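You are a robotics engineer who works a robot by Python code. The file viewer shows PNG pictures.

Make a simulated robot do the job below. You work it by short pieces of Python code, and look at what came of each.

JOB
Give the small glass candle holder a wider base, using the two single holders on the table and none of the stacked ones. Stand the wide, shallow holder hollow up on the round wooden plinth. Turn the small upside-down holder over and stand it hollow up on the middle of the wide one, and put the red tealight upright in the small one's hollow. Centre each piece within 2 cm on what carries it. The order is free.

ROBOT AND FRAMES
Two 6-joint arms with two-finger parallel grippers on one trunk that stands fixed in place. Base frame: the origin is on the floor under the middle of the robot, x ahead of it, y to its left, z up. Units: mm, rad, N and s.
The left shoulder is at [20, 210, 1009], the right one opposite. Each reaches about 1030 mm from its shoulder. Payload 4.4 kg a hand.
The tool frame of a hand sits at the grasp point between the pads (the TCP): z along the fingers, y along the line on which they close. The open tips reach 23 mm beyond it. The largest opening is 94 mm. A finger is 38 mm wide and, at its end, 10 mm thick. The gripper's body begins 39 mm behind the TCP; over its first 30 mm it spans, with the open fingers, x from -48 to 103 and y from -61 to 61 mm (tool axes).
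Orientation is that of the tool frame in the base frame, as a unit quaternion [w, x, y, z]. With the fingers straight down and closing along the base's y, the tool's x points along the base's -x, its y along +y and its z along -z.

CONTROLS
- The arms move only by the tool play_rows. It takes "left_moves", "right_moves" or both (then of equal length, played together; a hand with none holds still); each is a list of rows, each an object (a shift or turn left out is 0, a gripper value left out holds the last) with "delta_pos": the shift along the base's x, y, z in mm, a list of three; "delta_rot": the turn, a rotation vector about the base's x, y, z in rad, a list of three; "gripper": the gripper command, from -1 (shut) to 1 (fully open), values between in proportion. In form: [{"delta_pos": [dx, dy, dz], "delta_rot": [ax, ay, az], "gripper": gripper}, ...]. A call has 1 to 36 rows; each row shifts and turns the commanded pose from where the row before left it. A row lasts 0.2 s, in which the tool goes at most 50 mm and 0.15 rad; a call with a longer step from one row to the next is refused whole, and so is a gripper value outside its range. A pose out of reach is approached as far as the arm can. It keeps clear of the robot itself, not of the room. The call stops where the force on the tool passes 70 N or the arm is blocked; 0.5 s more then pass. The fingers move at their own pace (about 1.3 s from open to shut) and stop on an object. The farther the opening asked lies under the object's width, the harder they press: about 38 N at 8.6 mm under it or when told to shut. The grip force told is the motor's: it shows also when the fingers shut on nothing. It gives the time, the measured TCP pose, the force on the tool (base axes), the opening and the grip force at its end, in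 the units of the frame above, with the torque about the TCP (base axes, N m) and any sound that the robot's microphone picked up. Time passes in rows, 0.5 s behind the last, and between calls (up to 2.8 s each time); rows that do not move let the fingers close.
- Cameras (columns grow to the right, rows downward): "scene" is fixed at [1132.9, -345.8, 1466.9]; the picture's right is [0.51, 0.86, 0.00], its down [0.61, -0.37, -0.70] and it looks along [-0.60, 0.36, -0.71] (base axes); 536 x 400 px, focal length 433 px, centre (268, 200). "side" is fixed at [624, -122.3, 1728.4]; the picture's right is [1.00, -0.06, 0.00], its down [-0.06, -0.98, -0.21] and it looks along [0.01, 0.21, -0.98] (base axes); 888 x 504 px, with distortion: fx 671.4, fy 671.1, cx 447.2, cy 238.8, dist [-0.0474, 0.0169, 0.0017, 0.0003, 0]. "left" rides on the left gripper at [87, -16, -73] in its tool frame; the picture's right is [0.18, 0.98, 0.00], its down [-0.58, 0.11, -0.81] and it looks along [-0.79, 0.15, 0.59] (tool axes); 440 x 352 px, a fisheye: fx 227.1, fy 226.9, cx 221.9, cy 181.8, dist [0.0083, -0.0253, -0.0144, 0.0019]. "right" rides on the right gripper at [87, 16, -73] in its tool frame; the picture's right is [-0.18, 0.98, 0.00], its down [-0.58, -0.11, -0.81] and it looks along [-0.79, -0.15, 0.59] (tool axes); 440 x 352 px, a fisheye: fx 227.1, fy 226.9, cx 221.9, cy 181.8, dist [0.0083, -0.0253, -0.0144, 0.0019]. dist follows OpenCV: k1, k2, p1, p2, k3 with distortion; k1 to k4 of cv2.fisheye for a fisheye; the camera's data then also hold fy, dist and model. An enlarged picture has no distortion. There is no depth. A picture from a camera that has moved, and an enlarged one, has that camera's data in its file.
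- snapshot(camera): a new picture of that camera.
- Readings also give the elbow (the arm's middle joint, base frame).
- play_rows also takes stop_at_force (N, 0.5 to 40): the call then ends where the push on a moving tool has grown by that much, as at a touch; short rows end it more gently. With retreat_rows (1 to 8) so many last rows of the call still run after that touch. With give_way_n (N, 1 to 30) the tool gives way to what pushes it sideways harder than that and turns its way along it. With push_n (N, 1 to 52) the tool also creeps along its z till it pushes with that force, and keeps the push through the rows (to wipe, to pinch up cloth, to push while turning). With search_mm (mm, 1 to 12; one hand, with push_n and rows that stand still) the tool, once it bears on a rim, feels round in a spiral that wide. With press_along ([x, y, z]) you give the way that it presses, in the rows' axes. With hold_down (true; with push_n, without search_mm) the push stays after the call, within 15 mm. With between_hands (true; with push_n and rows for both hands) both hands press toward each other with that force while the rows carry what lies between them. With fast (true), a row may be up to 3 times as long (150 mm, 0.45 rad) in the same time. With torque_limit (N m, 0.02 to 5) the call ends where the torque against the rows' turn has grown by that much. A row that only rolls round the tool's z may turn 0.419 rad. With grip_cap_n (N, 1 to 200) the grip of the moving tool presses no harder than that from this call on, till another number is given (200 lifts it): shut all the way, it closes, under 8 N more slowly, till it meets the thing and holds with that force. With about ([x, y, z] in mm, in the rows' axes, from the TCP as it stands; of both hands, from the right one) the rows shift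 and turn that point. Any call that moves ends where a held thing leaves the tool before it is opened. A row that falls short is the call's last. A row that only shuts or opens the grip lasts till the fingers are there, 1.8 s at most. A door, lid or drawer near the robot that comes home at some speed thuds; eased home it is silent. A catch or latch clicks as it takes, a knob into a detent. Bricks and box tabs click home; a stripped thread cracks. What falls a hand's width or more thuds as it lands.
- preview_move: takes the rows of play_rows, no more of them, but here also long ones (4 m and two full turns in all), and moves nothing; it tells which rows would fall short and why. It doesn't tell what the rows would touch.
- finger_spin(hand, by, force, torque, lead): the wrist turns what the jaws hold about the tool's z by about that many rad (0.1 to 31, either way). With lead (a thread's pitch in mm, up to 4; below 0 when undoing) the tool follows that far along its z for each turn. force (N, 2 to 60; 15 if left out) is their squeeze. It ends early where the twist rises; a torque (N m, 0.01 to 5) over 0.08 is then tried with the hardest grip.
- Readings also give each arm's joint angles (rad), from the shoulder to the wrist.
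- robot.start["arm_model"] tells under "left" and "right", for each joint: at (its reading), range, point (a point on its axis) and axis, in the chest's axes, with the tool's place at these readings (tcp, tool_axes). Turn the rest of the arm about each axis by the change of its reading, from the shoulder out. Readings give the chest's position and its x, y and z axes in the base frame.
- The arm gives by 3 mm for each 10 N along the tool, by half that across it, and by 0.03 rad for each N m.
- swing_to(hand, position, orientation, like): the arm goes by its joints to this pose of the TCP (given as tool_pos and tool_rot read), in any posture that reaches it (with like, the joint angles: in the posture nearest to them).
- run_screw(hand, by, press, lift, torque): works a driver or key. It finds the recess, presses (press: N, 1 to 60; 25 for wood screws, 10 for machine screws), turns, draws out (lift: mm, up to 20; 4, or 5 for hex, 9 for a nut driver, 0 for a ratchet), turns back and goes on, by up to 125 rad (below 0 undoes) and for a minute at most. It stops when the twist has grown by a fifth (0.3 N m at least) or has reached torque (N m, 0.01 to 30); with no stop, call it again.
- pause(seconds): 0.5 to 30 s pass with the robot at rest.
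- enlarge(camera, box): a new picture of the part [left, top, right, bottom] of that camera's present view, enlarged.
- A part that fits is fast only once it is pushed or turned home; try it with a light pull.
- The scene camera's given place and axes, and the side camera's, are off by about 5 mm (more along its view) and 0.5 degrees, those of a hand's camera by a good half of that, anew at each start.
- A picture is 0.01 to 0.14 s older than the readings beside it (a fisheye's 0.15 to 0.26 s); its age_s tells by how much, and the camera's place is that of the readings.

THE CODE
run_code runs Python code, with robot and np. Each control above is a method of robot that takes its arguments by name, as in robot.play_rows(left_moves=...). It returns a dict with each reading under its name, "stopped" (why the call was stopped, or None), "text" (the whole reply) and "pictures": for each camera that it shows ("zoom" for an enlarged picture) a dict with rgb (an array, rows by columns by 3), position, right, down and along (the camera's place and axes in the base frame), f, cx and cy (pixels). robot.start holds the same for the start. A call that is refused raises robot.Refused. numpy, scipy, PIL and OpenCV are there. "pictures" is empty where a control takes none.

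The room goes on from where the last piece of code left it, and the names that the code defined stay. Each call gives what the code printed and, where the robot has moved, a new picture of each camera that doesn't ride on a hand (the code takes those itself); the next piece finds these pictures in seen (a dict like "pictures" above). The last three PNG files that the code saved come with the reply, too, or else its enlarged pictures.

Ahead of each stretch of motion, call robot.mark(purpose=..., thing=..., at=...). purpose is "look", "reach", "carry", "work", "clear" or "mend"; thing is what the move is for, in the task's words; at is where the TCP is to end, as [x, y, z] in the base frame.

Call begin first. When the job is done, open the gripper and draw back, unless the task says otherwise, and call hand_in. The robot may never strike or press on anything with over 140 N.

Request:
begin()

```text
The code runs in /workdir/runs/start0.
clock: 0.0
left_tool_pos: [669.7, 240.1, 1003.5]
left_tool_rot: [0.0, 0.0, 1.0, 0.0]
left_force: [-0.3, 0.5, 0.2]
left_torque: [0.0, -0.03, 0.01]
left_gripper_width: 93.7
left_grasp_force: 0.0
left_joint angles: [-0.145, 0.646, 0.0, 1.599, -0.417, 0.991, 0.393]
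left_elbow: [332.1, 284.5, 1350.8]
right_tool_pos: [542.2, -295.0, 1011.5]
right_tool_rot: [0.0, 0.0, 1.0, 0.0]
right_force: [-0.9, 0.0, -0.7]
right_torque: [0.01, 0.02, 0.04]
right_gripper_width: 94.1
right_grasp_force: 0.1
right_joint angles: [-0.084, 0.382, 0.0, 2.012, -0.478, 0.838, 0.422]
right_elbow: [232.1, -333.9, 1409.5]
chest position: [-0.4, 0.4, 1009.1]
chest axes: [[1.0, 0.0, 0.0], [0.0, 1.0, 0.0], [0.0, 0.0, 1.0]]
at 0 s; pictures: scene, side
```

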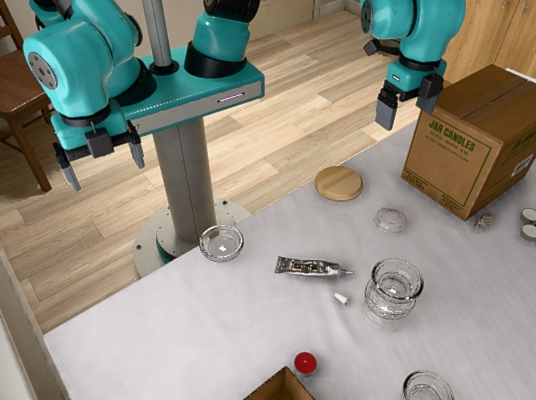

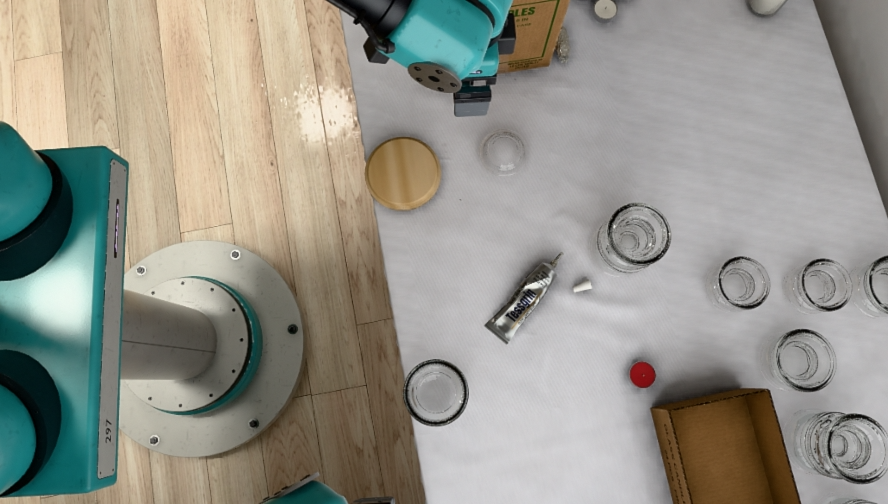

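```python
from PIL import Image
import cv2
print(robot.start.keys())
for k,p in robot.start['pictures'].items():
    print(k,{a:b for a,b in p.items() if a!='rgb'})
print(robot.start['arm_model'])
Z={}
def enl(cam,box,name):
    r=robot.enlarge(camera=cam,box=box)
    p=r['pictures']['zoom']; Z[name]=p
    Image.fromarray(p['rgb']).save(name+'.png')
    print(name,p['rgb'].shape,{a:b for a,b in p.items() if a!='rgb'})
    return p
enl('scene',[187,213,257,273],'sc_wide')
enl('scene',[360,192,424,248],'sc_small')
enl('scene',[280,340,334,386],'sc_tea')
```

```text
dict_keys(['stopped', 'text', 'clock', 'left_tool_pos', 'left_tool_rot', 'left_force', 'left_torque', 'left_gripper_width', 'left_grasp_force', 'left_joint angles', 'left_elbow', 'right_tool_pos', 'right_tool_rot', 'right_force', 'right_torque', 'right_gripper_width', 'right_grasp_force', 'right_joint angles', 'right_elbow', 'chest position', 'chest axes', 'pictures', 'arm_model'])
scene {'position': array([1132.9, -345.8, 1466.9]), 'right': array([0.514 , 0.8578, 0.    ]), 'down': array([ 0.6122, -0.3668, -0.7005]), 'along': array([-0.6009,  0.3601, -0.7136]), 'f': 432.7, 'cx': 268.0, 'cy': 200.0, 'age_s': 0.122}
right {'position': array([ 455.2, -278.8, 1083.8]), 'right': array([1.850e-01, 9.827e-01, 6.000e-04]), 'down': array([ 0.5821, -0.1102,  0.8056]), 'along': array([ 0.7917, -0.1487, -0.5924]), 'f': 227.1, 'cx': 221.9, 'cy': 181.8, 'fy': 226.9, 'dist': array([ 0.0083, -0.0253, -0.0144,  0.0019]), 'model': 'fisheye', 'age_s': 0.201}
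left {'position': array([ 581.1,  225.1, 1076. ]), 'right': array([-1.852e-01,  9.827e-01, -2.000e-04]), 'down': array([0.5819, 0.1099, 0.8058]), 'along': array([ 0.7918,  0.1491, -0.5923]), 'f': 227.1, 'cx': 221.9, 'cy': 181.8, 'fy': 226.9, 'dist': array([ 0.0083, -0.0253, -0.0144,  0.0019]), 'model': 'fisheye', 'age_s': 0.233}
side {'position': array([ 624. , -122.3, 1728.4]), 'right': array([ 0.9981, -0.0611,  0.    ]), 'down': array([-0.0598, -0.9767, -0.206 ]), 'along': array([ 0.0126,  0.2056, -0.9786]), 'f': 671.4, 'cx': 447.2, 'cy': 238.8, 'fy': 671.1, 'dist': array([-0.0474,  0.0169,  0.0017,  0.0003,  0.    ]), 'model': 'radial', 'age_s': 0.11}
{'left': {'at': [-0.14504, 0.6449, 0.0, 1.59942, -0.41713, 0.9917, 0.39218], 'range': [[-2.25147, 2.25147], [-1.46608, 2.05949], [0.0, 0.0], [0.03491, 2.56563], [-2.86234, 2.86234], [-2.00713, 2.00713], [-3.00197, 3.00197]], 'point': [[20.0, 148.4, -167.7], [20.0, 209.6, 0.0], [103.4, 236.6, 109.5], [330.6, 286.7, 343.4], [447.6, 256.3, 309.9], [669.3, 240.9, 172.1], [669.3, 240.9, 102.1]], 'axis': [[0.0, 0.3429, 0.9394], [0.1445, 0.9295, -0.3393], [0.0, 0.0, 0.0], [0.1445, 0.9295, -0.3393], [-0.7734, 0.32, 0.5472], [0.3822, 0.9241, -0.0002], [0.0, 0.0002, 1.0]], 'slides': [False, False, False, False, False, False, False], 'tcp': [669.3, 240.9, -4.9], 'tool_axes': [[-1.0, 0.0, 0.0], [0.0, 1.0, -0.0002], [0.0, -0.0002, -1.0]]}, 'right': {'at': [-0.0843, 0.3824, 0.0, 2.01149, -0.4777, 0.83758, 0.42307], 'range': [[-2.25147, 2.25147], [-1.46608, 2.05949], [0.0, 0.0], [0.03491, 2.56563], [-2.86234, 2.86234], [-2.00713, 2.00713], [-3.00197, 3.00197]], 'point': [[20.0, -148.4, -167.7], [20.0, -209.6, 0.0], [72.2, -250.1, 123.8], [231.8, -336.3, 399.3], [342.0, -307.3, 347.0], [541.7, -294.8, 178.5], [541.7, -294.8, 108.5]], 'axis':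 [[0.0, 0.3429, -0.9394], [-0.0842, 0.936, 0.3417], [0.0, 0.0, 0.0], [-0.0842, 0.936, 0.3417], [0.6775, 0.3052, -0.6692], [-0.4107, 0.9118, 0.0001], [0.0, 0.0001, -1.0]], 'slides': [False, False, False, False, False, False, False], 'tcp': [541.7, -294.8, 1.5], 'tool_axes': [[-1.0, -0.0001, 0.0], [-0.0001, 1.0, 0.0001], [0.0, 0.0001, -1.0]]}}
sc_wide (400, 536, 3) {'position': array([1132.9, -345.8, 1466.9]), 'right': array([0.514 , 0.8578, 0.    ]), 'down': array([ 0.6122, -0.3668, -0.7005]), 'along': array([-0.6009,  0.3601, -0.7136]), 'f': 2884.4, 'cx': 574.7, 'cy': -86.7, 'age_s': 0.122}
sc_small (400, 536, 3) {'position': array([1132.9, -345.8, 1466.9]), 'right': array([0.514 , 0.8578, 0.    ]), 'down': array([ 0.6122, -0.3668, -0.7005]), 'along': array([-0.6009,  0.3601, -0.7136]), 'f': 3090.5, 'cx': -617.7, 'cy': 57.1, 'age_s': 0.122}
sc_tea (400, 536, 3) {'position': array([1132.9, -345.8, 1466.9]), 'right': array([0.514 , 0.8578, 0.    ]), 'down': array([ 0.6122, -0.3668, -0.7005]), 'along': array([-0.6009,  0.3601, -0.7136]), 'f': 3762.3, 'cx': -71.1, 'cy': -1217.4, 'age_s': 0.122}
at 0 s; pictures: sc_wide.png, sc_small.png, sc_tea.png
```

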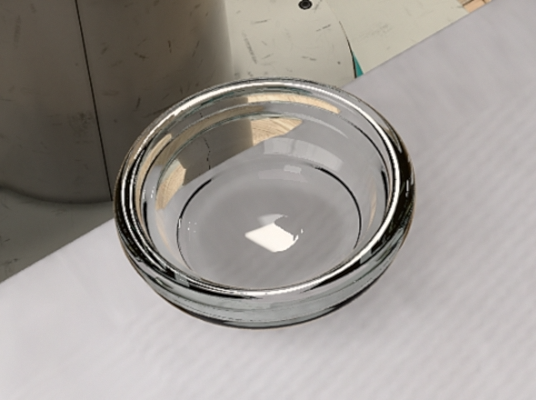

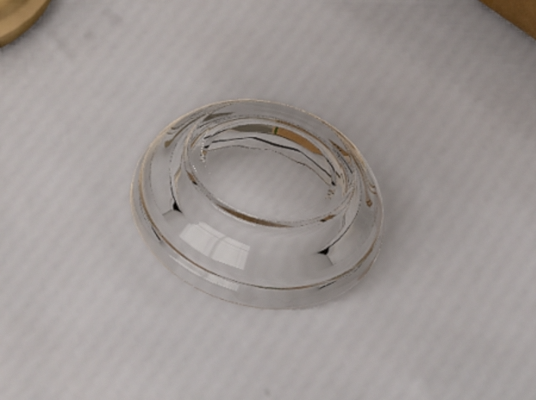

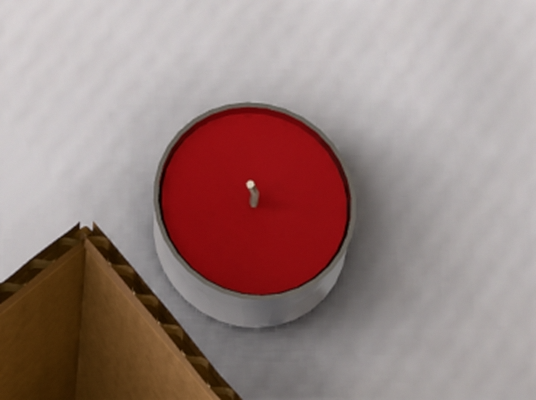

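```python
enl('side',[386,352,486,436],'si_wide')
enl('side',[453,111,553,195],'si_small')
enl('side',[592,332,692,416],'si_tea')
```

```text
si_wide (505, 888, 3) {'position': array([ 624. , -122.3, 1728.4]), 'right': array([ 0.9981, -0.0611,  0.    ]), 'down': array([-0.0598, -0.9767, -0.206 ]), 'along': array([ 0.0126,  0.2056, -0.9786]), 'f': 4008.5, 'cx': 511.1, 'cy': -676.5, 'age_s': 0.11}
si_small (505, 888, 3) {'position': array([ 624. , -122.3, 1728.4]), 'right': array([ 0.9981, -0.0611,  0.    ]), 'down': array([-0.0598, -0.9767, -0.206 ]), 'along': array([ 0.0126,  0.2056, -0.9786]), 'f': 4008.5, 'cx': 109.6, 'cy': 766.3, 'age_s': 0.11}
si_tea (505, 888, 3) {'position': array([ 624. , -122.3, 1728.4]), 'right': array([ 0.9981, -0.0611,  0.    ]), 'down': array([-0.0598, -0.9767, -0.206 ]), 'along': array([ 0.0126,  0.2056, -0.9786]), 'f': 3983.9, 'cx': -718.9, 'cy': -554.1, 'age_s': 0.11}
at 0 s; pictures: si_wide.png, si_small.png, si_tea.png
```

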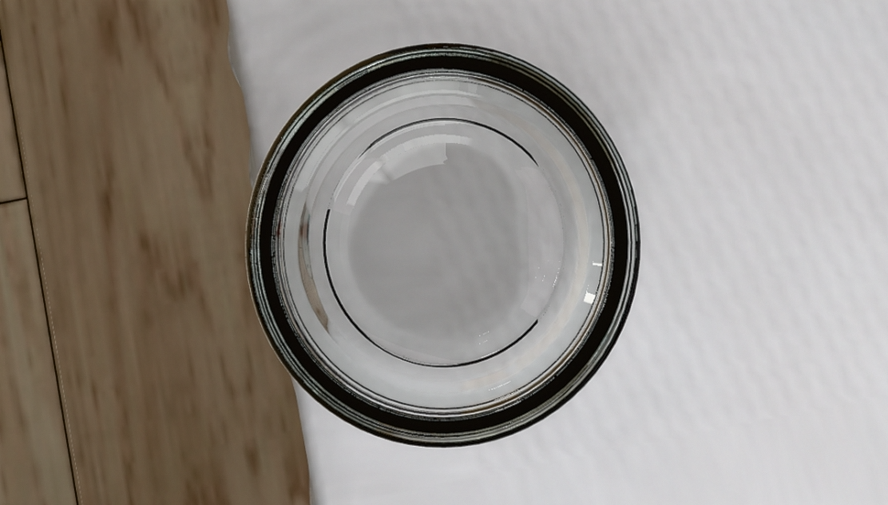

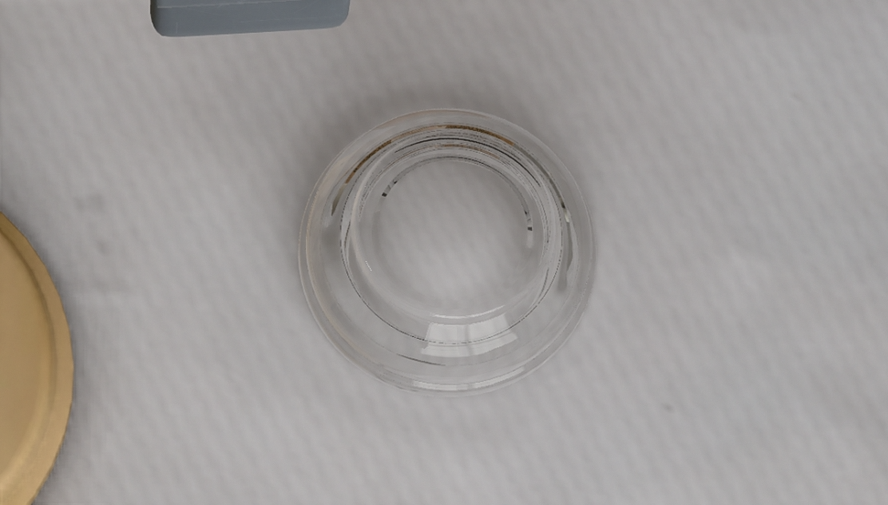

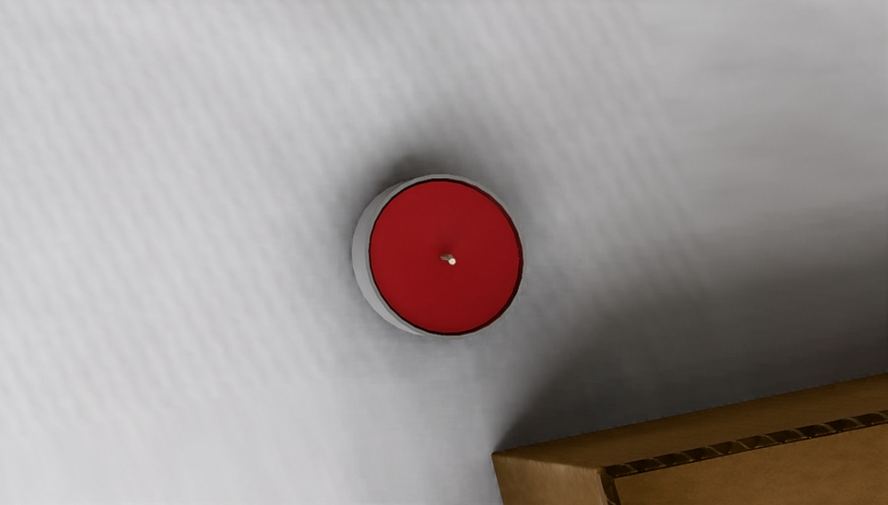

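```python
enl('side',[353,130,453,216],'si_pl')
enl('scene',[304,154,374,214],'sc_pl')
a=np.hstack([robot.start['pictures']['left']['rgb'],robot.start['pictures']['right']['rgb']])
Image.fromarray(a).resize((1760,704),Image.LANCZOS).save('hands.png')
```

```text
si_pl (505, 888, 3) {'position': array([ 624. , -122.3, 1728.4]), 'right': array([ 0.9981, -0.0611,  0.    ]), 'down': array([-0.0598, -0.9767, -0.206 ]), 'along': array([ 0.0126,  0.2056, -0.9786]), 'f': 3920.1, 'cx': 702.8, 'cy': 637.6, 'age_s': 0.11}
sc_pl (400, 536, 3) {'position': array([1132.9, -345.8, 1466.9]), 'right': array([0.514 , 0.8578, 0.    ]), 'down': array([ 0.6122, -0.3668, -0.7005]), 'along': array([-0.6009,  0.3601, -0.7136]), 'f': 2884.4, 'cx': -205.3, 'cy': 306.7, 'age_s': 0.122}
at 0 s; pictures: si_pl.png, sc_pl.png, hands.png
```

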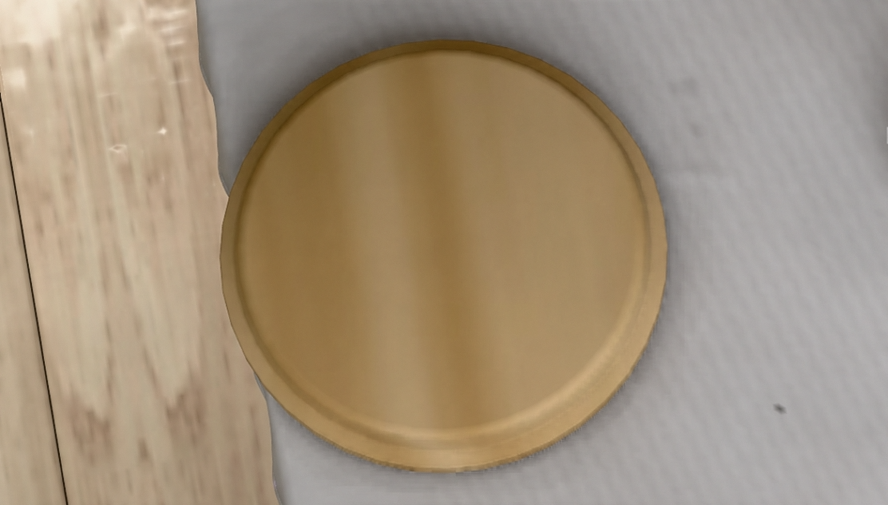

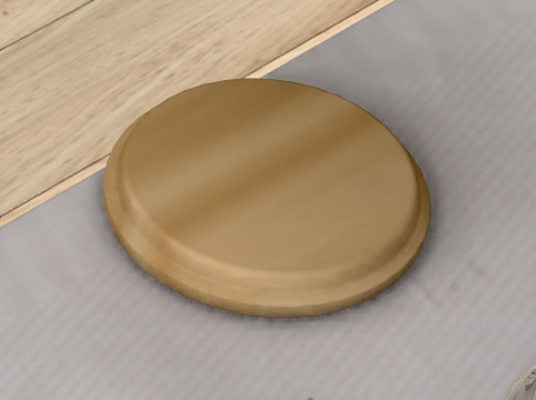

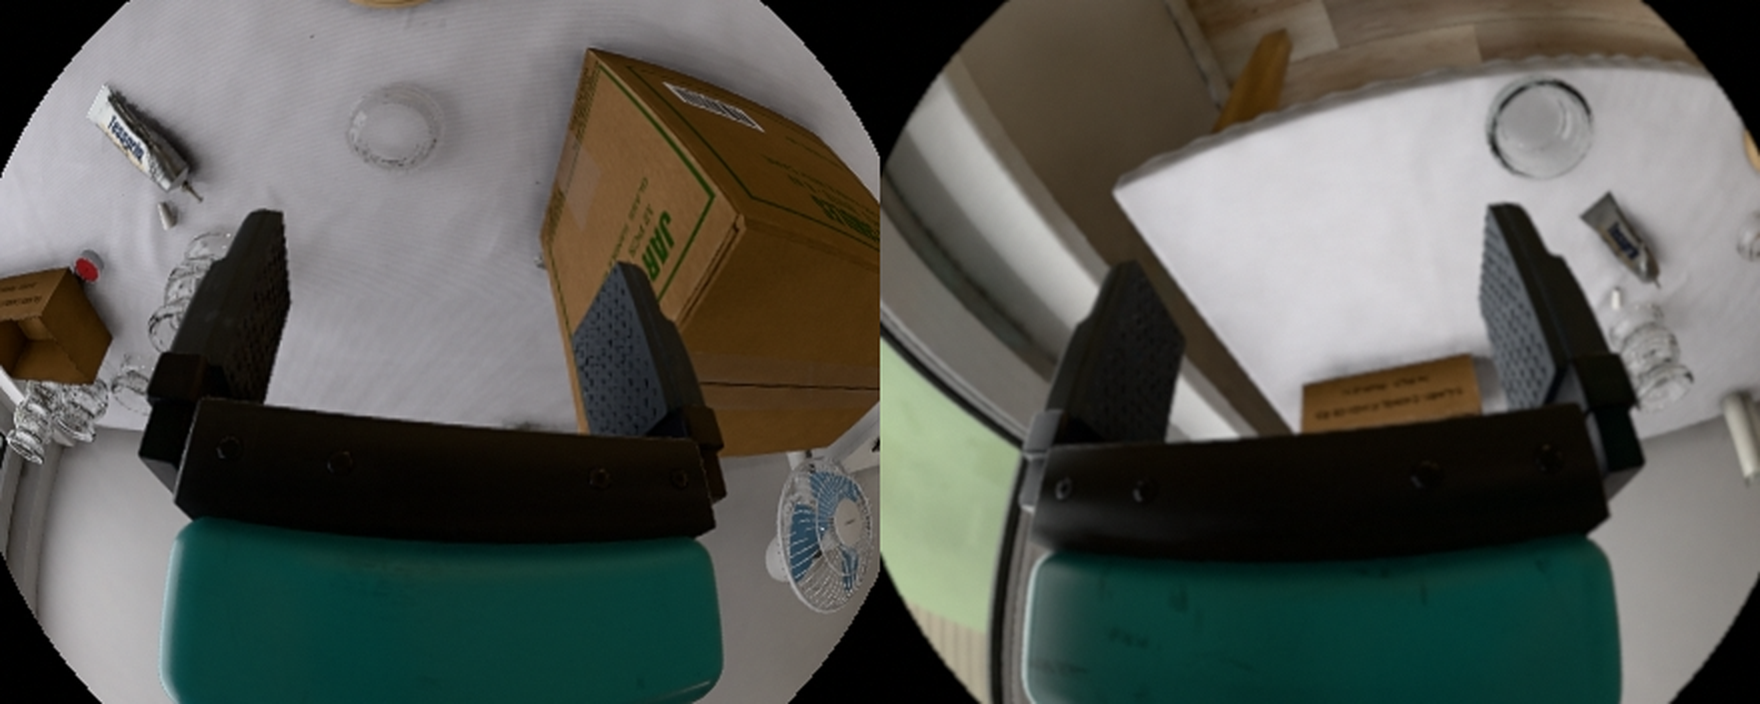

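```python
def ray(p,u,v):
    if 'model' in p and p.get('dist') is not None:
        K=np.array([[p['f'],0,p['cx']],[0,p.get('fy',p['f']),p['cy']],[0,0,1]])
        pt=np.array([[[u,v]]],float)
        if p['model']=='fisheye': x,y=cv2.fisheye.undistortPoints(pt,K,np.array(p['dist']))[0,0]
        else: x,y=cv2.undistortPoints(pt,K,np.array(p['dist']))[0,0]
    else:
        x=(u-p['cx'])/p['f']; y=(v-p['cy'])/p['f']
    d=x*np.array(p['right'])+y*np.array(p['down'])+np.array(p['along'])
    return np.array(p['position'],float),d/np.linalg.norm(d)
def tri(*rs):
    A=np.zeros((3,3));b=np.zeros(3)
    for o,d in rs:
        M=np.eye(3)-np.outer(d,d);A+=M;b+=M@o
    x=np.linalg.solve(A,b)
    return x,[round(float(np.linalg.norm(np.cross(x-o,d))),1) for o,d in rs]
def onz(p,u,v,z):
    o,d=ray(p,u,v);return o+d*(z-o[2])/d[2]
def proj(p,X):
    X=np.atleast_2d(X)-np.array(p['position'])
    c=np.stack([X@np.array(p['right']),X@np.array(p['down']),X@np.array(p['along'])],1)
    if 'model' in p and p.get('dist') is not None:
        K=np.array([[p['f'],0,p['cx']],[0,p.get('fy',p['f']),p['cy']],[0,0,1]])
        if p['model']=='fisheye': return cv2.fisheye.projectPoints(c[None],np.zeros(3),np.zeros(3),K,np.array(p['dist']))[0][0]
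        return cv2.projectPoints(c,np.zeros(3),np.zeros(3),K,np.array(p['dist']))[0][:,0]
    return np.stack([p['cx']+p['f']*c[:,0]/c[:,2],p['cy']+p['f']*c[:,1]/c[:,2]],1)
np.set_printoptions(precision=3,suppress=True)
print('wick',tri(ray(Z['sc_tea'],250,184),ray(Z['si_tea'],452,261)))
print('wickbase',tri(ray(Z['sc_tea'],254,205),ray(Z['si_tea'],443,257)))
print('plinth top',tri(ray(Z['sc_pl'],270,174),ray(Z['si_pl'],441,240)))
print('wide rim',tri(ray(Z['sc_wide'],265,187),ray(Z['si_wide'],443,245)))
print('small top',tri(ray(Z['sc_small'],267,168),ray(Z['si_small'],454,227)))
enl('left',[155,25,240,100],'l_small')
enl('right',[285,25,375,105],'r_wide')
```

```text
wick (array([ 898.756, -134.094,  772.814]), [0.4, 0.4])
wickbase (array([ 899.421, -133.064,  763.649]), [0.3, 0.3])
plinth top (array([575.468, 186.187, 768.828]), [0.9, 0.9])
wide rim (array([ 606.908, -139.691,  780.265]), [0.9, 0.9])
small top (array([729.9  , 208.743, 776.854]), [1.0, 1.0])
l_small (440, 440, 3) {'position': array([ 581.1,  225.1, 1076. ]), 'right': array([-0.185,  0.983, -0.   ]), 'down': array([0.582, 0.11 , 0.806]), 'along': array([ 0.792,  0.149, -0.592]), 'f': 899.8, 'cx': 342.8, 'cy': 779.6, 'age_s': 0.233}
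r_wide (440, 440, 3) {'position': array([ 455.2, -278.8, 1083.8]), 'right': array([0.185, 0.983, 0.001]), 'down': array([ 0.582, -0.11 ,  0.806]), 'along': array([ 0.792, -0.149, -0.592]), 'f': 567.1, 'cx': -168.6, 'cy': 634.1, 'age_s': 0.201}
at 0 s; pictures: l_small.png, r_wide.png
```

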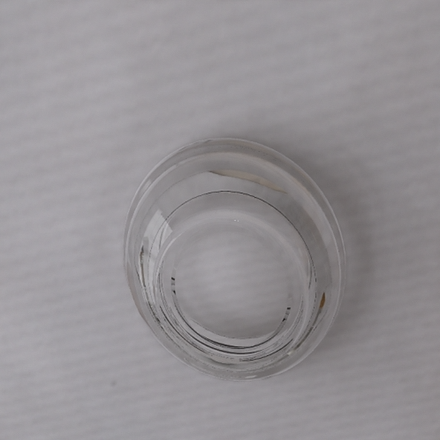

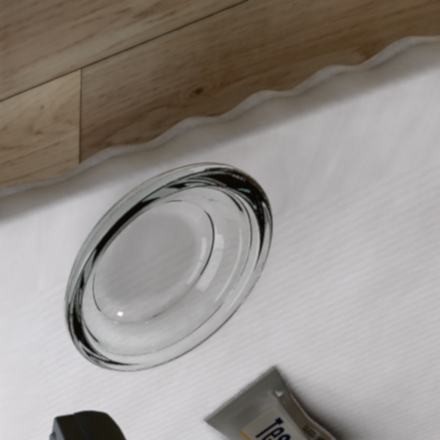

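```python
def crop(name,box,s,out,circles=None,gain=None):
    p=Z[name]
    im=Image.fromarray(p['rgb']).crop(box); im=im.resize((int(im.width*s),int(im.height*s)),Image.BICUBIC)
    a=np.array(im)
    if gain:
        m=np.median(a); a=np.clip((a.astype(float)-m)*gain+128,0,255).astype(np.uint8)
    a=np.ascontiguousarray(a)
    for c in circles or []:
        x,y,z,r,col=c
        t=np.linspace(0,2*np.pi,90)
        uv=(proj(p,np.stack([x+r*np.cos(t),y+r*np.sin(t),z+0*t],1))-np.array(box[:2]))*s
        for q in uv: cv2.circle(a,(int(round(q[0])),int(round(q[1]))),1,col,-1)
    Image.fromarray(a).save(out)
crop('sc_small',(110,80,410,330),4,'a.png',gain=1.8)
crop('sc_wide',(100,60,430,345),3.6,'b.png')
enl('scene',[350,250,440,330],'sc_stack')
```

```text
sc_stack (400, 536, 3) {'position': array([1132.9, -345.8, 1466.9]), 'right': array([0.514, 0.858, 0.   ]), 'down': array([ 0.612, -0.367, -0.701]), 'along': array([-0.601,  0.36 , -0.714]), 'f': 2163.3, 'cx': -367.0, 'cy': -250.0, 'age_s': 0.122}
at 0 s; pictures: a.png, b.png, sc_stack.png
```

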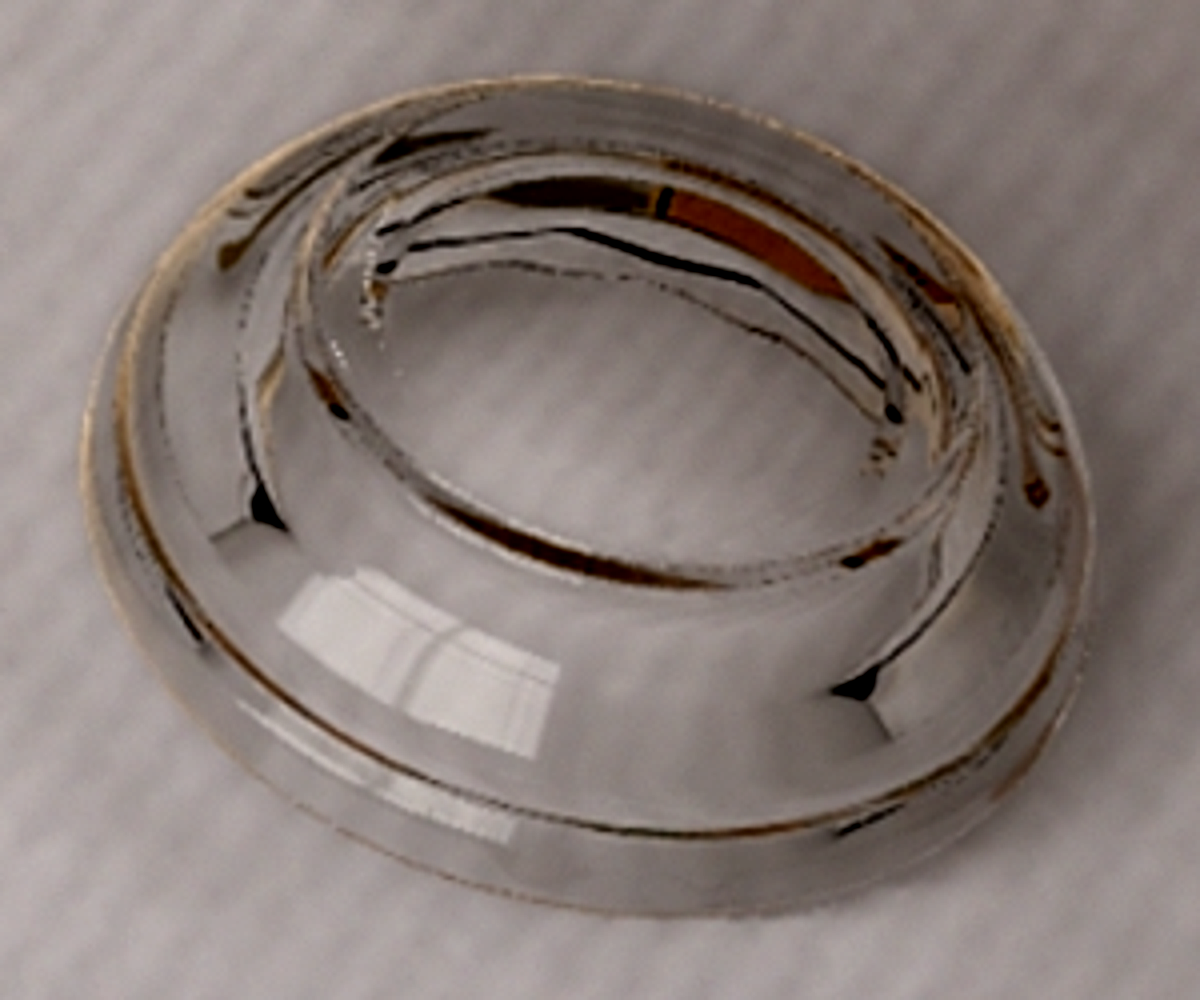

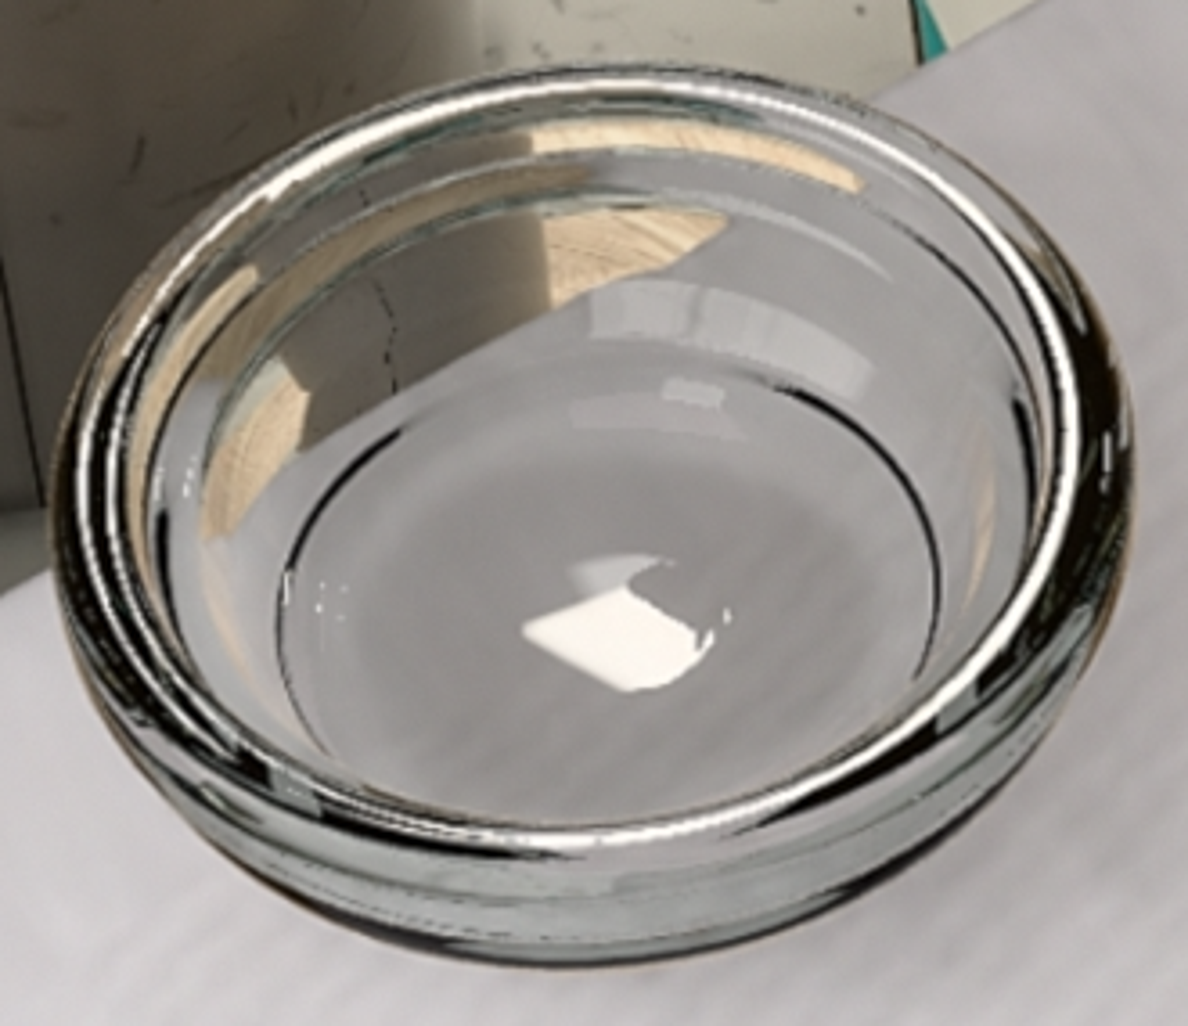

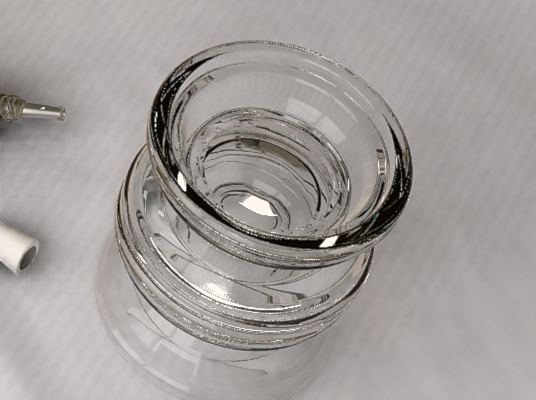

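```python
from scipy.optimize import least_squares
def C(pts,box,s): return [(box[0]+u/s,box[1]+v/s) for u,v in pts]
def fitc(obs,x0,fixz=None):
    def res(q):
        z=q[2] if fixz is None else fixz
        r=[]
        for p,pts in obs:
            for u,v in pts:
                X=onz(p,u,v,z); r.append(np.hypot(X[0]-q[0],X[1]-q[1])-q[3])
        return r
    s=least_squares(res,x0); 
    return s.x,np.round(np.std(s.fun),2)
b=(110,80);s=4
foot=C([(305,270),(320,370),(430,495),(560,555),(700,585),(870,550),(965,450),(800,205),(560,145),(400,160)],b,s)
low=C([(83,470),(110,600),(200,740),(330,830),(500,895),(700,918),(880,880),(1010,790),(1090,600)],b,s)
band=C([(122,400),(150,550),(230,660),(400,770),(640,833),(850,810),(1000,730),(1060,640)],b,s)
far=C([(560,75),(800,135),(300,150),(150,270),(1000,295)],b,s)
for z in (748,750,752,755): print('low',z,fitc([(Z['sc_small'],low)],[730,208,750,37],z))
for z in (755,758,761): print('band',z,fitc([(Z['sc_small'],band)],[730,208,750,37],z))
for z in (755,758,761): print('far',z,fitc([(Z['sc_small'],far)],[730,208,750,37],z))
for z in (772,775,778): print('foot',z,fitc([(Z['sc_small'],foot)],[730,208,750,37],z))
crop('si_small',(280,90,620,420),3.4,'a.png',gain=2)
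crop('l_small',(105,120,365,395),4,'b.png',gain=2)
crop('si_wide',(230,30,660,460),2.6,'c.png')
```

```text
low 748 (array([725.536, 214.025, 733.351,  38.244]), np.float64(0.37))
low 750 (array([726.669, 212.468, 745.847,  38.137]), np.float64(0.37))
low 752 (array([ 727.803,  210.91 , -317.719,   38.031]), np.float64(0.36))
low 755 (array([729.503, 208.574, 752.082,  37.871]), np.float64(0.36))
band 755 (array([725.248, 213.969, 782.092,  36.225]), np.float64(0.21))
band 758 (array([726.966, 211.61 , 774.966,  36.073]), np.float64(0.21))
band 761 (array([728.684, 209.251, 750.004,  35.92 ]), np.float64(0.2))
far 755 (array([720.976, 219.786, 749.998,  35.616]), np.float64(0.98))
far 758 (array([722.712, 217.403, 715.973,  35.466]), np.float64(0.98))
far 761 (array([724.448, 215.02 , 782.55 ,  35.316]), np.float64(0.98))
foot 772 (array([727.152, 211.48 , 750.001,  23.579]), np.float64(1.07))
foot 775 (array([728.904, 209.074, 750.   ,  23.477]), np.float64(1.07))
foot 778 (array([730.655, 206.669, 750.004,  23.375]), np.float64(1.06))
at 0 s; pictures: a.png, b.png, c.png
```

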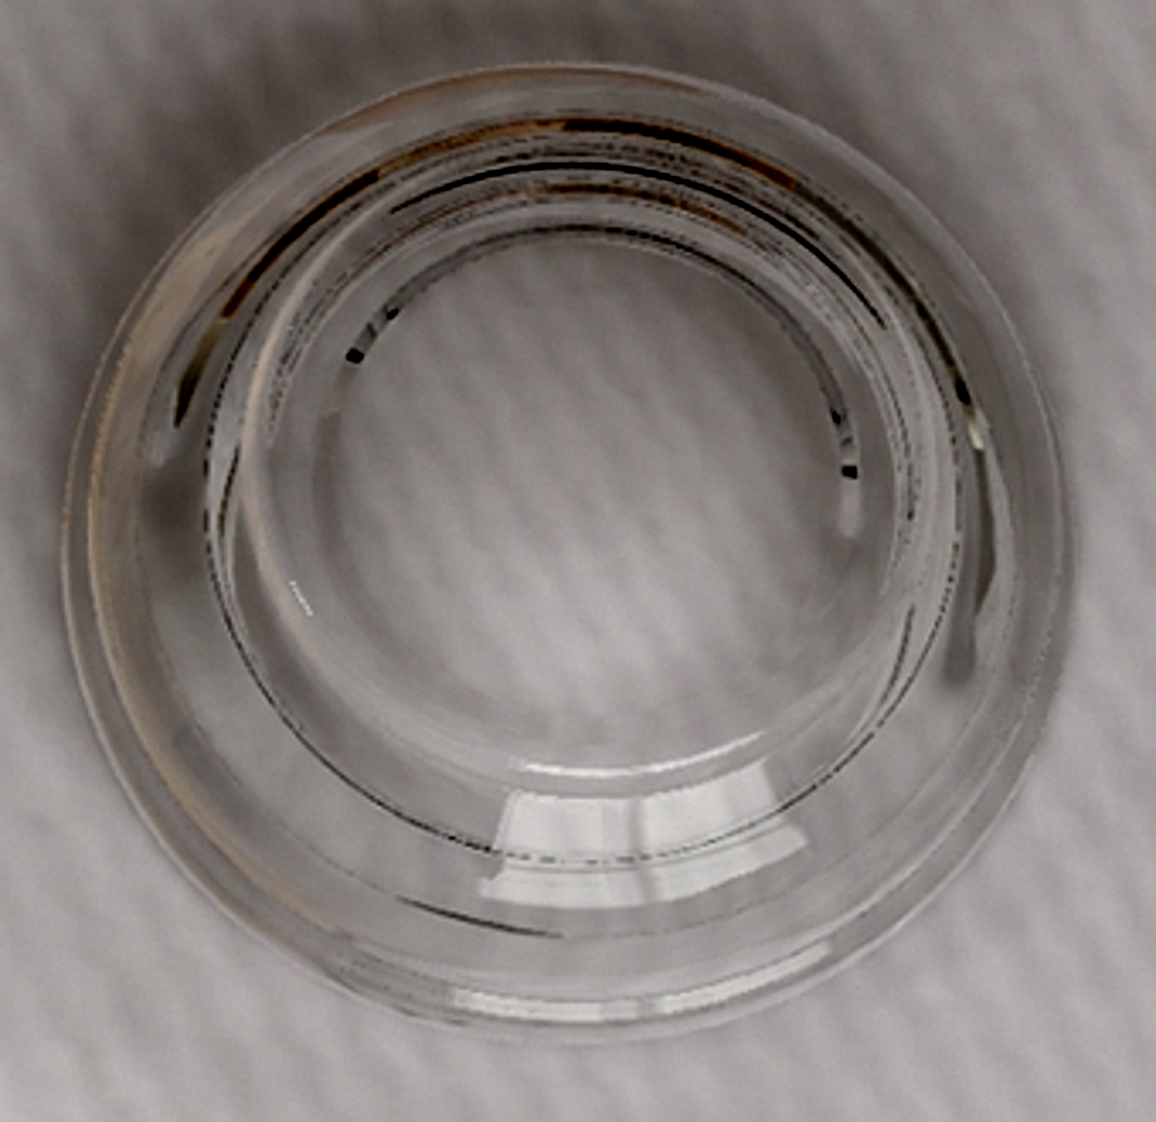

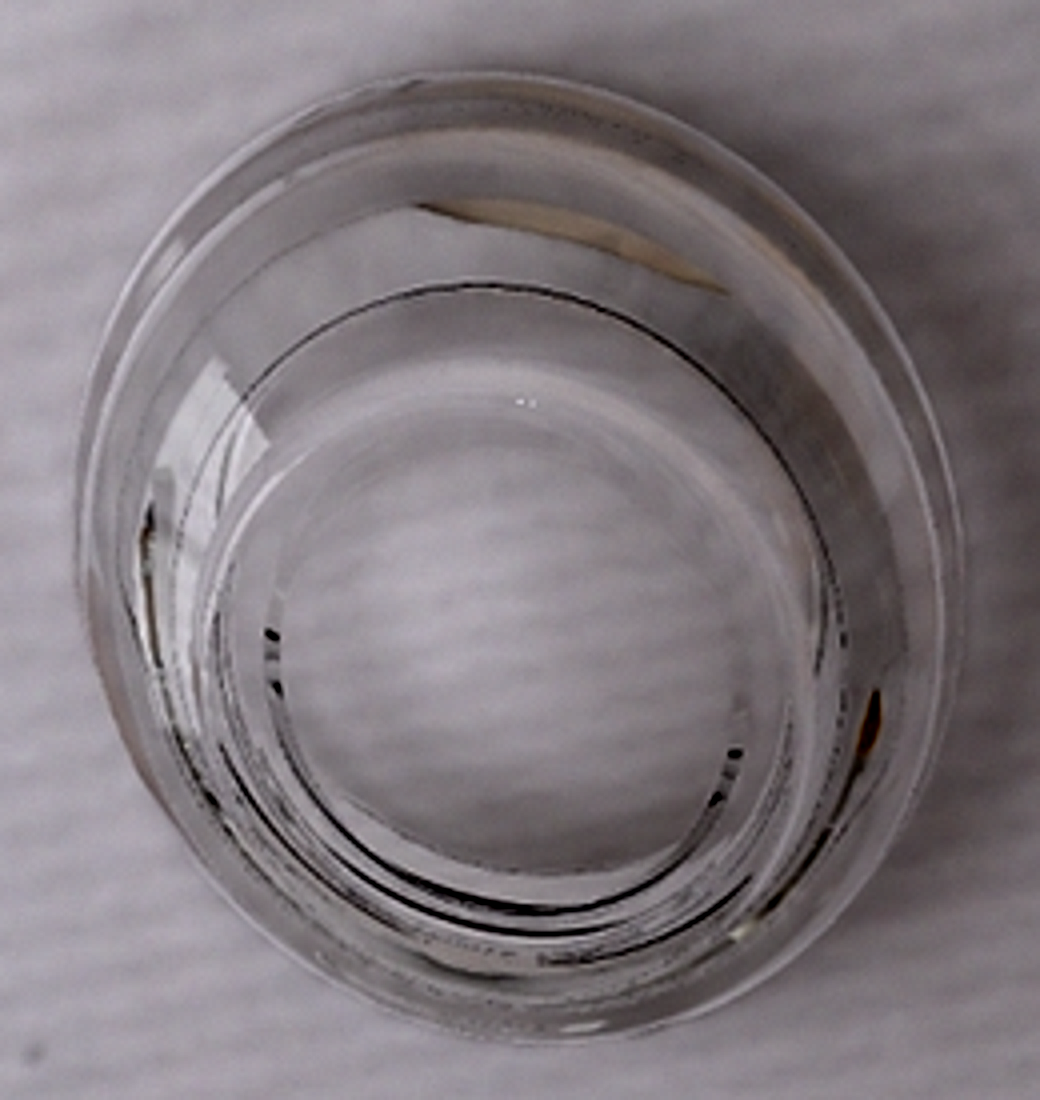

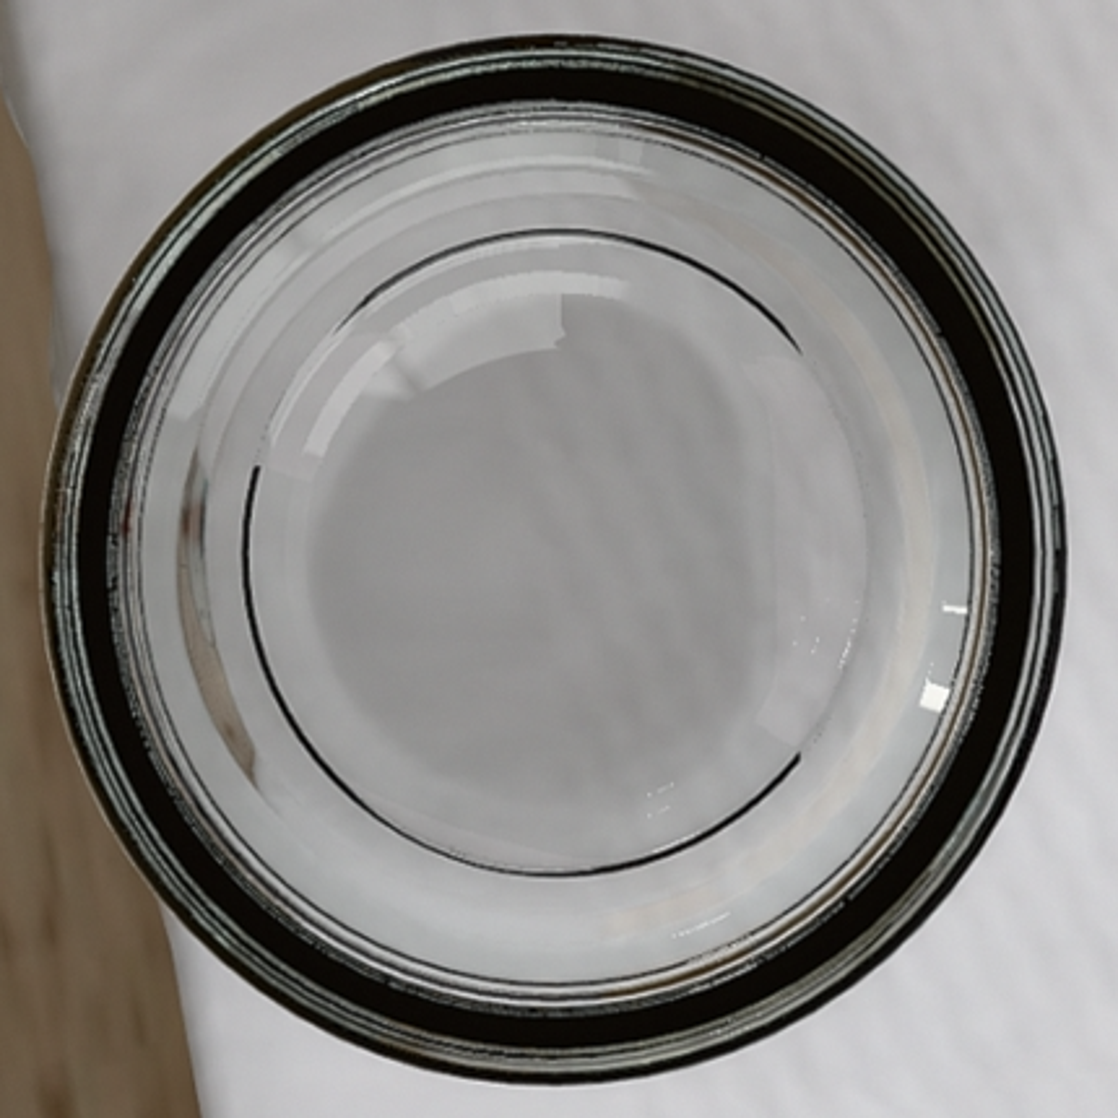

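```python
low_si=C([(62,540),(85,690),(150,830),(270,950),(430,1025),(600,1045),(800,995),(950,880),(1040,730),(1077,560),(1040,380),(940,220),(770,100),(570,62),(380,100),(200,215),(95,370)],(280,90),3.4)
foot_si=C([(243,470),(275,620),(400,750),(590,793),(760,757),(880,650),(935,500),(900,320),(590,135),(400,190),(280,320)],(280,90),3.4)
low_l=C([(76,520),(100,340),(200,180),(340,92),(480,70),(640,105),(800,220),(920,400),(966,580),(930,780),(810,950),(570,1045),(400,1010),(220,880),(105,690)],(105,120),4)
foot_l=C([(200,660),(225,520),(340,395),(490,357),(660,410),(780,540),(820,700),(775,870),(560,975),(380,930),(250,810)],(105,120),4)
for n,pts in (('si_small',low_si),('l_small',low_l),('sc_small',low)):
    for z in (750,755): print('low',n,z,fitc([(Z[n],pts)],[730,208,750,37],z))
for n,pts in (('si_small',foot_si),('l_small',foot_l),('sc_small',foot)):
    for z in (770,775): print('foot',n,z,fitc([(Z[n],pts)],[730,208,750,37],z))
print(fitc([(Z['si_small'],low_si),(Z['l_small'],low_l),(Z['sc_small'],low)],[730,208,750,37]))
print(fitc([(Z['si_small'],foot_si),(Z['l_small'],foot_l),(Z['sc_small'],foot)],[730,208,770,24]))
w_si=C([(40,560),(90,330),(240,140),(400,58),(570,34),(760,80),(920,200),(1030,370),(1067,560),(1020,780),(880,970),(720,1060),(560,1085),(360,1040),(190,920),(80,750)],(230,30),2.6)
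w_sc=C([(48,520),(70,390),(160,250),(300,145),(480,75),(640,62),(800,82),(950,145),(1070,260),(1135,440),(1120,580),(70,640)],(100,60),3.6)
w_r=[(66,305),(75,260),(110,208),(160,173),(210,162),(255,180),(272,222),(258,275),(215,330),(170,360),(120,372),(80,353)]
for n,pts in (('si_wide',w_si),('r_wide',w_r),('sc_wide',w_sc)):
    for z in (775,780): print('wide',n,z,fitc([(Z[n],pts)],[607,-140,750,45],z))
print(fitc([(Z['si_wide'],w_si),(Z['r_wide'],w_r),(Z['sc_wide'],w_sc)],[607,-140,780,45]))
wb_si=C([(245,560),(258,470),(345,320),(550,230),(700,262),(800,352),(800,758),(700,842),(560,875),(400,830),(280,700)],(230,30),2.6)
wb_sc=C([(400,430),(310,520),(280,640),(320,745),(800,392),(900,480),(938,590),(915,680)],(100,60),3.6)
wb_r=[(94,290),(103,313),(125,322),(170,305),(205,262),(214,230),(205,207),(180,200)]
print('base',fitc([(Z['si_wide'],wb_si),(Z['r_wide'],wb_r),(Z['sc_wide'],wb_sc)],[607,-140,750,30]))
wi_si=C([(110,560),(560,103),(1000,560),(560,1015)],(230,30),2.6)
print('inner',fitc([(Z['si_wide'],wi_si)],[607,-140,750,40],778))
# plinth
pb_si=[(221,265),(260,385),(350,455),(450,472),(560,440),(640,360),(667,255)]
pb_sc=[(105,200),(130,255),(200,302),(290,319),(370,298),(420,255)]
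print('pl base',fitc([(Z['si_pl'],pb_si),(Z['sc_pl'],pb_sc)],[575,186,750,55]))
pt_si=[(243,250),(290,120),(440,52),(590,110),(642,240),(590,370),(440,432),(300,375)]
pt_sc=[(124,160),(150,220),(220,262),(290,272),(380,248),(417,190),(390,130),(250,79),(160,103)]
print('pl top',fitc([(Z['si_pl'],pt_si),(Z['sc_pl'],pt_sc)],[575,186,760,50]))
tt_si=[(365,255),(390,195),(444,174),(500,196),(524,255),(500,315),(447,336),(390,312)]
tt_sc=[(154,195),(180,130),(250,102),(325,132),(356,205),(330,270),(262,299),(185,268)]
print('tea top',fitc([(Z['si_tea'],tt_si),(Z['sc_tea'],tt_sc)],[899,-133,765,19]))
tb_si=[(351,255),(358,220),(380,190),(360,290),(390,322)]
tb_sc=[(156,250),(180,295),(220,322),(260,328),(305,312),(340,275)]
print('tea bot',fitc([(Z['si_tea'],tb_si),(Z['sc_tea'],tb_sc)],[899,-133,750,19]))
print('speck',tri(ray(Z['si_small'],668,407),ray(Z['l_small'],113,383)), tri(ray(Z['si_pl'],779,408),ray(Z['l_small'],113,383),ray(Z['sc_pl'],310,399)))
```

```text
low si_small 750 (array([731.236, 212.493, 749.935,  38.569]), np.float64(0.35))
low si_small 755 (array([730.688, 210.782, 741.722,  38.372]), np.float64(0.35))
low l_small 750 (array([732.077, 215.718, 742.705,  38.865]), np.float64(0.66))
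low l_small 755 (array([729.762, 215.862, 749.968,  38.269]), np.float64(0.65))
low sc_small 750 (array([726.669, 212.468, 745.847,  38.137]), np.float64(0.37))
low sc_small 755 (array([729.503, 208.574, 752.082,  37.871]), np.float64(0.36))
foot si_small 770 (array([730.989, 212.042, 750.   ,  25.712]), np.float64(0.29))
foot si_small 775 (array([730.431, 210.298, 734.264,  25.578]), np.float64(0.29))
foot l_small 770 (array([729.536, 216.253, 749.485,  25.17 ]), np.float64(0.4))
foot l_small 775 (array([727.11 , 216.398, 750.   ,  24.759]), np.float64(0.39))
foot sc_small 770 (array([725.984, 213.084, 783.34 ,  23.647]), np.float64(1.07))
foot sc_small 775 (array([728.904, 209.074, 750.   ,  23.477]), np.float64(1.07))
(array([730.321, 213.146, 751.728,  38.397]), np.float64(1.84))
(array([728.944, 213.539, 771.2  ,  24.938]), np.float64(2.19))
wide si_wide 775 (array([ 607.238, -138.484,  750.   ,   45.64 ]), np.float64(0.33))
wide si_wide 780 (array([ 607.326, -138.399, 1726.027,   45.401]), np.float64(0.33))
wide r_wide 775 (array([ 606.218, -139.974,  749.993,   46.655]), np.float64(0.73))
wide r_wide 780 (array([ 603.773, -142.221, -225.993,   45.9  ]), np.float64(0.71))
wide sc_wide 775 (array([ 603.81 , -139.697,  750.   ,   46.436]), np.float64(0.22))
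wide sc_wide 780 (array([ 607.633, -141.187,  746.204,   46.101]), np.float64(0.22))
(array([ 605.961, -139.639,  776.44 ,   46.184]), np.float64(1.2))
base (array([ 606.237, -139.578,  758.246,   28.161]), np.float64(0.98))
inner (array([ 607.357, -138.536,  736.767,   39.533]), np.float64(0.02))
pl base (array([575.412, 186.051, 754.255,  57.386]), np.float64(0.56))
pl top (array([575.967, 185.601, 770.31 ,  50.943]), np.float64(0.87))
tea top (array([ 899.258, -132.656,  765.813,   19.06 ]), np.float64(0.49))
tea bot (array([ 899.359, -132.967,  751.224,   18.552]), np.float64(0.41))
speck (array([786.254, 171.267, 740.884]), [1.1, 1.1]) (array([692.416, 142.618, 806.673]), [37.5, 63.3, 33.1])
at 0 s; pictures: none, as the robot has not moved
```

```python
enl('scene',[360,50,460,140],'sc_lh')
enl('scene',[35,100,165,200],'sc_rh')
S=robot.start['pictures']
print('box corner top',tri(ray(Z['sc_tea'],86,226),ray(Z['si_tea'],601,468)), 'bottom',onz(Z['si_tea'],493,453,750))
print('jar box corners', onz(S['scene'],402,177,750), onz(S['scene'],465,220,750), onz(S['left'],295,24,750), onz(S['left'],270,118,750))
print('jar top', tri(ray(S['left'],372,107),ray(S['scene'],421,104)))
print('stack',tri(ray(S['scene'],397,279),ray(S['side'],639,234)))
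print('tube', onz(S['side'],497,333,755), onz(S['side'],560,256,760), 'cap',onz(S['side'],583,286,755))
enl('left',[60,80,380,300],'l_f')
```

```text
sc_lh (400, 536, 3) {'position': array([1132.9, -345.8, 1466.9]), 'right': array([0.514, 0.858, 0.   ]), 'down': array([ 0.612, -0.367, -0.701]), 'along': array([-0.601,  0.36 , -0.714]), 'f': 1923.0, 'cx': -363.1, 'cy': 666.7, 'age_s': 0.122}
sc_rh (400, 536, 3) {'position': array([1132.9, -345.8, 1466.9]), 'right': array([0.514, 0.858, 0.   ]), 'down': array([ 0.612, -0.367, -0.701]), 'along': array([-0.601,  0.36 , -0.714]), 'f': 1730.7, 'cx': 940.0, 'cy': 400.0, 'age_s': 0.122}
box corner top (array([ 909.543, -179.665,  829.447]), [0.6, 0.6]) bottom [ 909.833 -179.151  750.   ]
jar box corners [630.213 338.113 750.   ] [807.509 359.287 750.   ] [631.713 338.524 750.   ] [809.399 356.472 750.   ]
jar top (array([629.118, 333.154, 962.043]), [3.2, 3.2])
stack (array([890.178,  51.268, 858.555]), [0.3, 0.3])
tube [699.626 -60.545 755.   ] [800.129  45.331 760.   ] cap [830.44   -0.288 755.   ]
l_f (440, 440, 3) {'position': array([ 581.1,  225.1, 1076. ]), 'right': array([-0.185,  0.983, -0.   ]), 'down': array([0.582, 0.11 , 0.806]), 'along': array([ 0.792,  0.149, -0.592]), 'f': 221.5, 'cx': 224.1, 'cy': 205.4, 'age_s': 0.233}
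at 0 s; pictures: sc_lh.png, sc_rh.png, l_f.png
```

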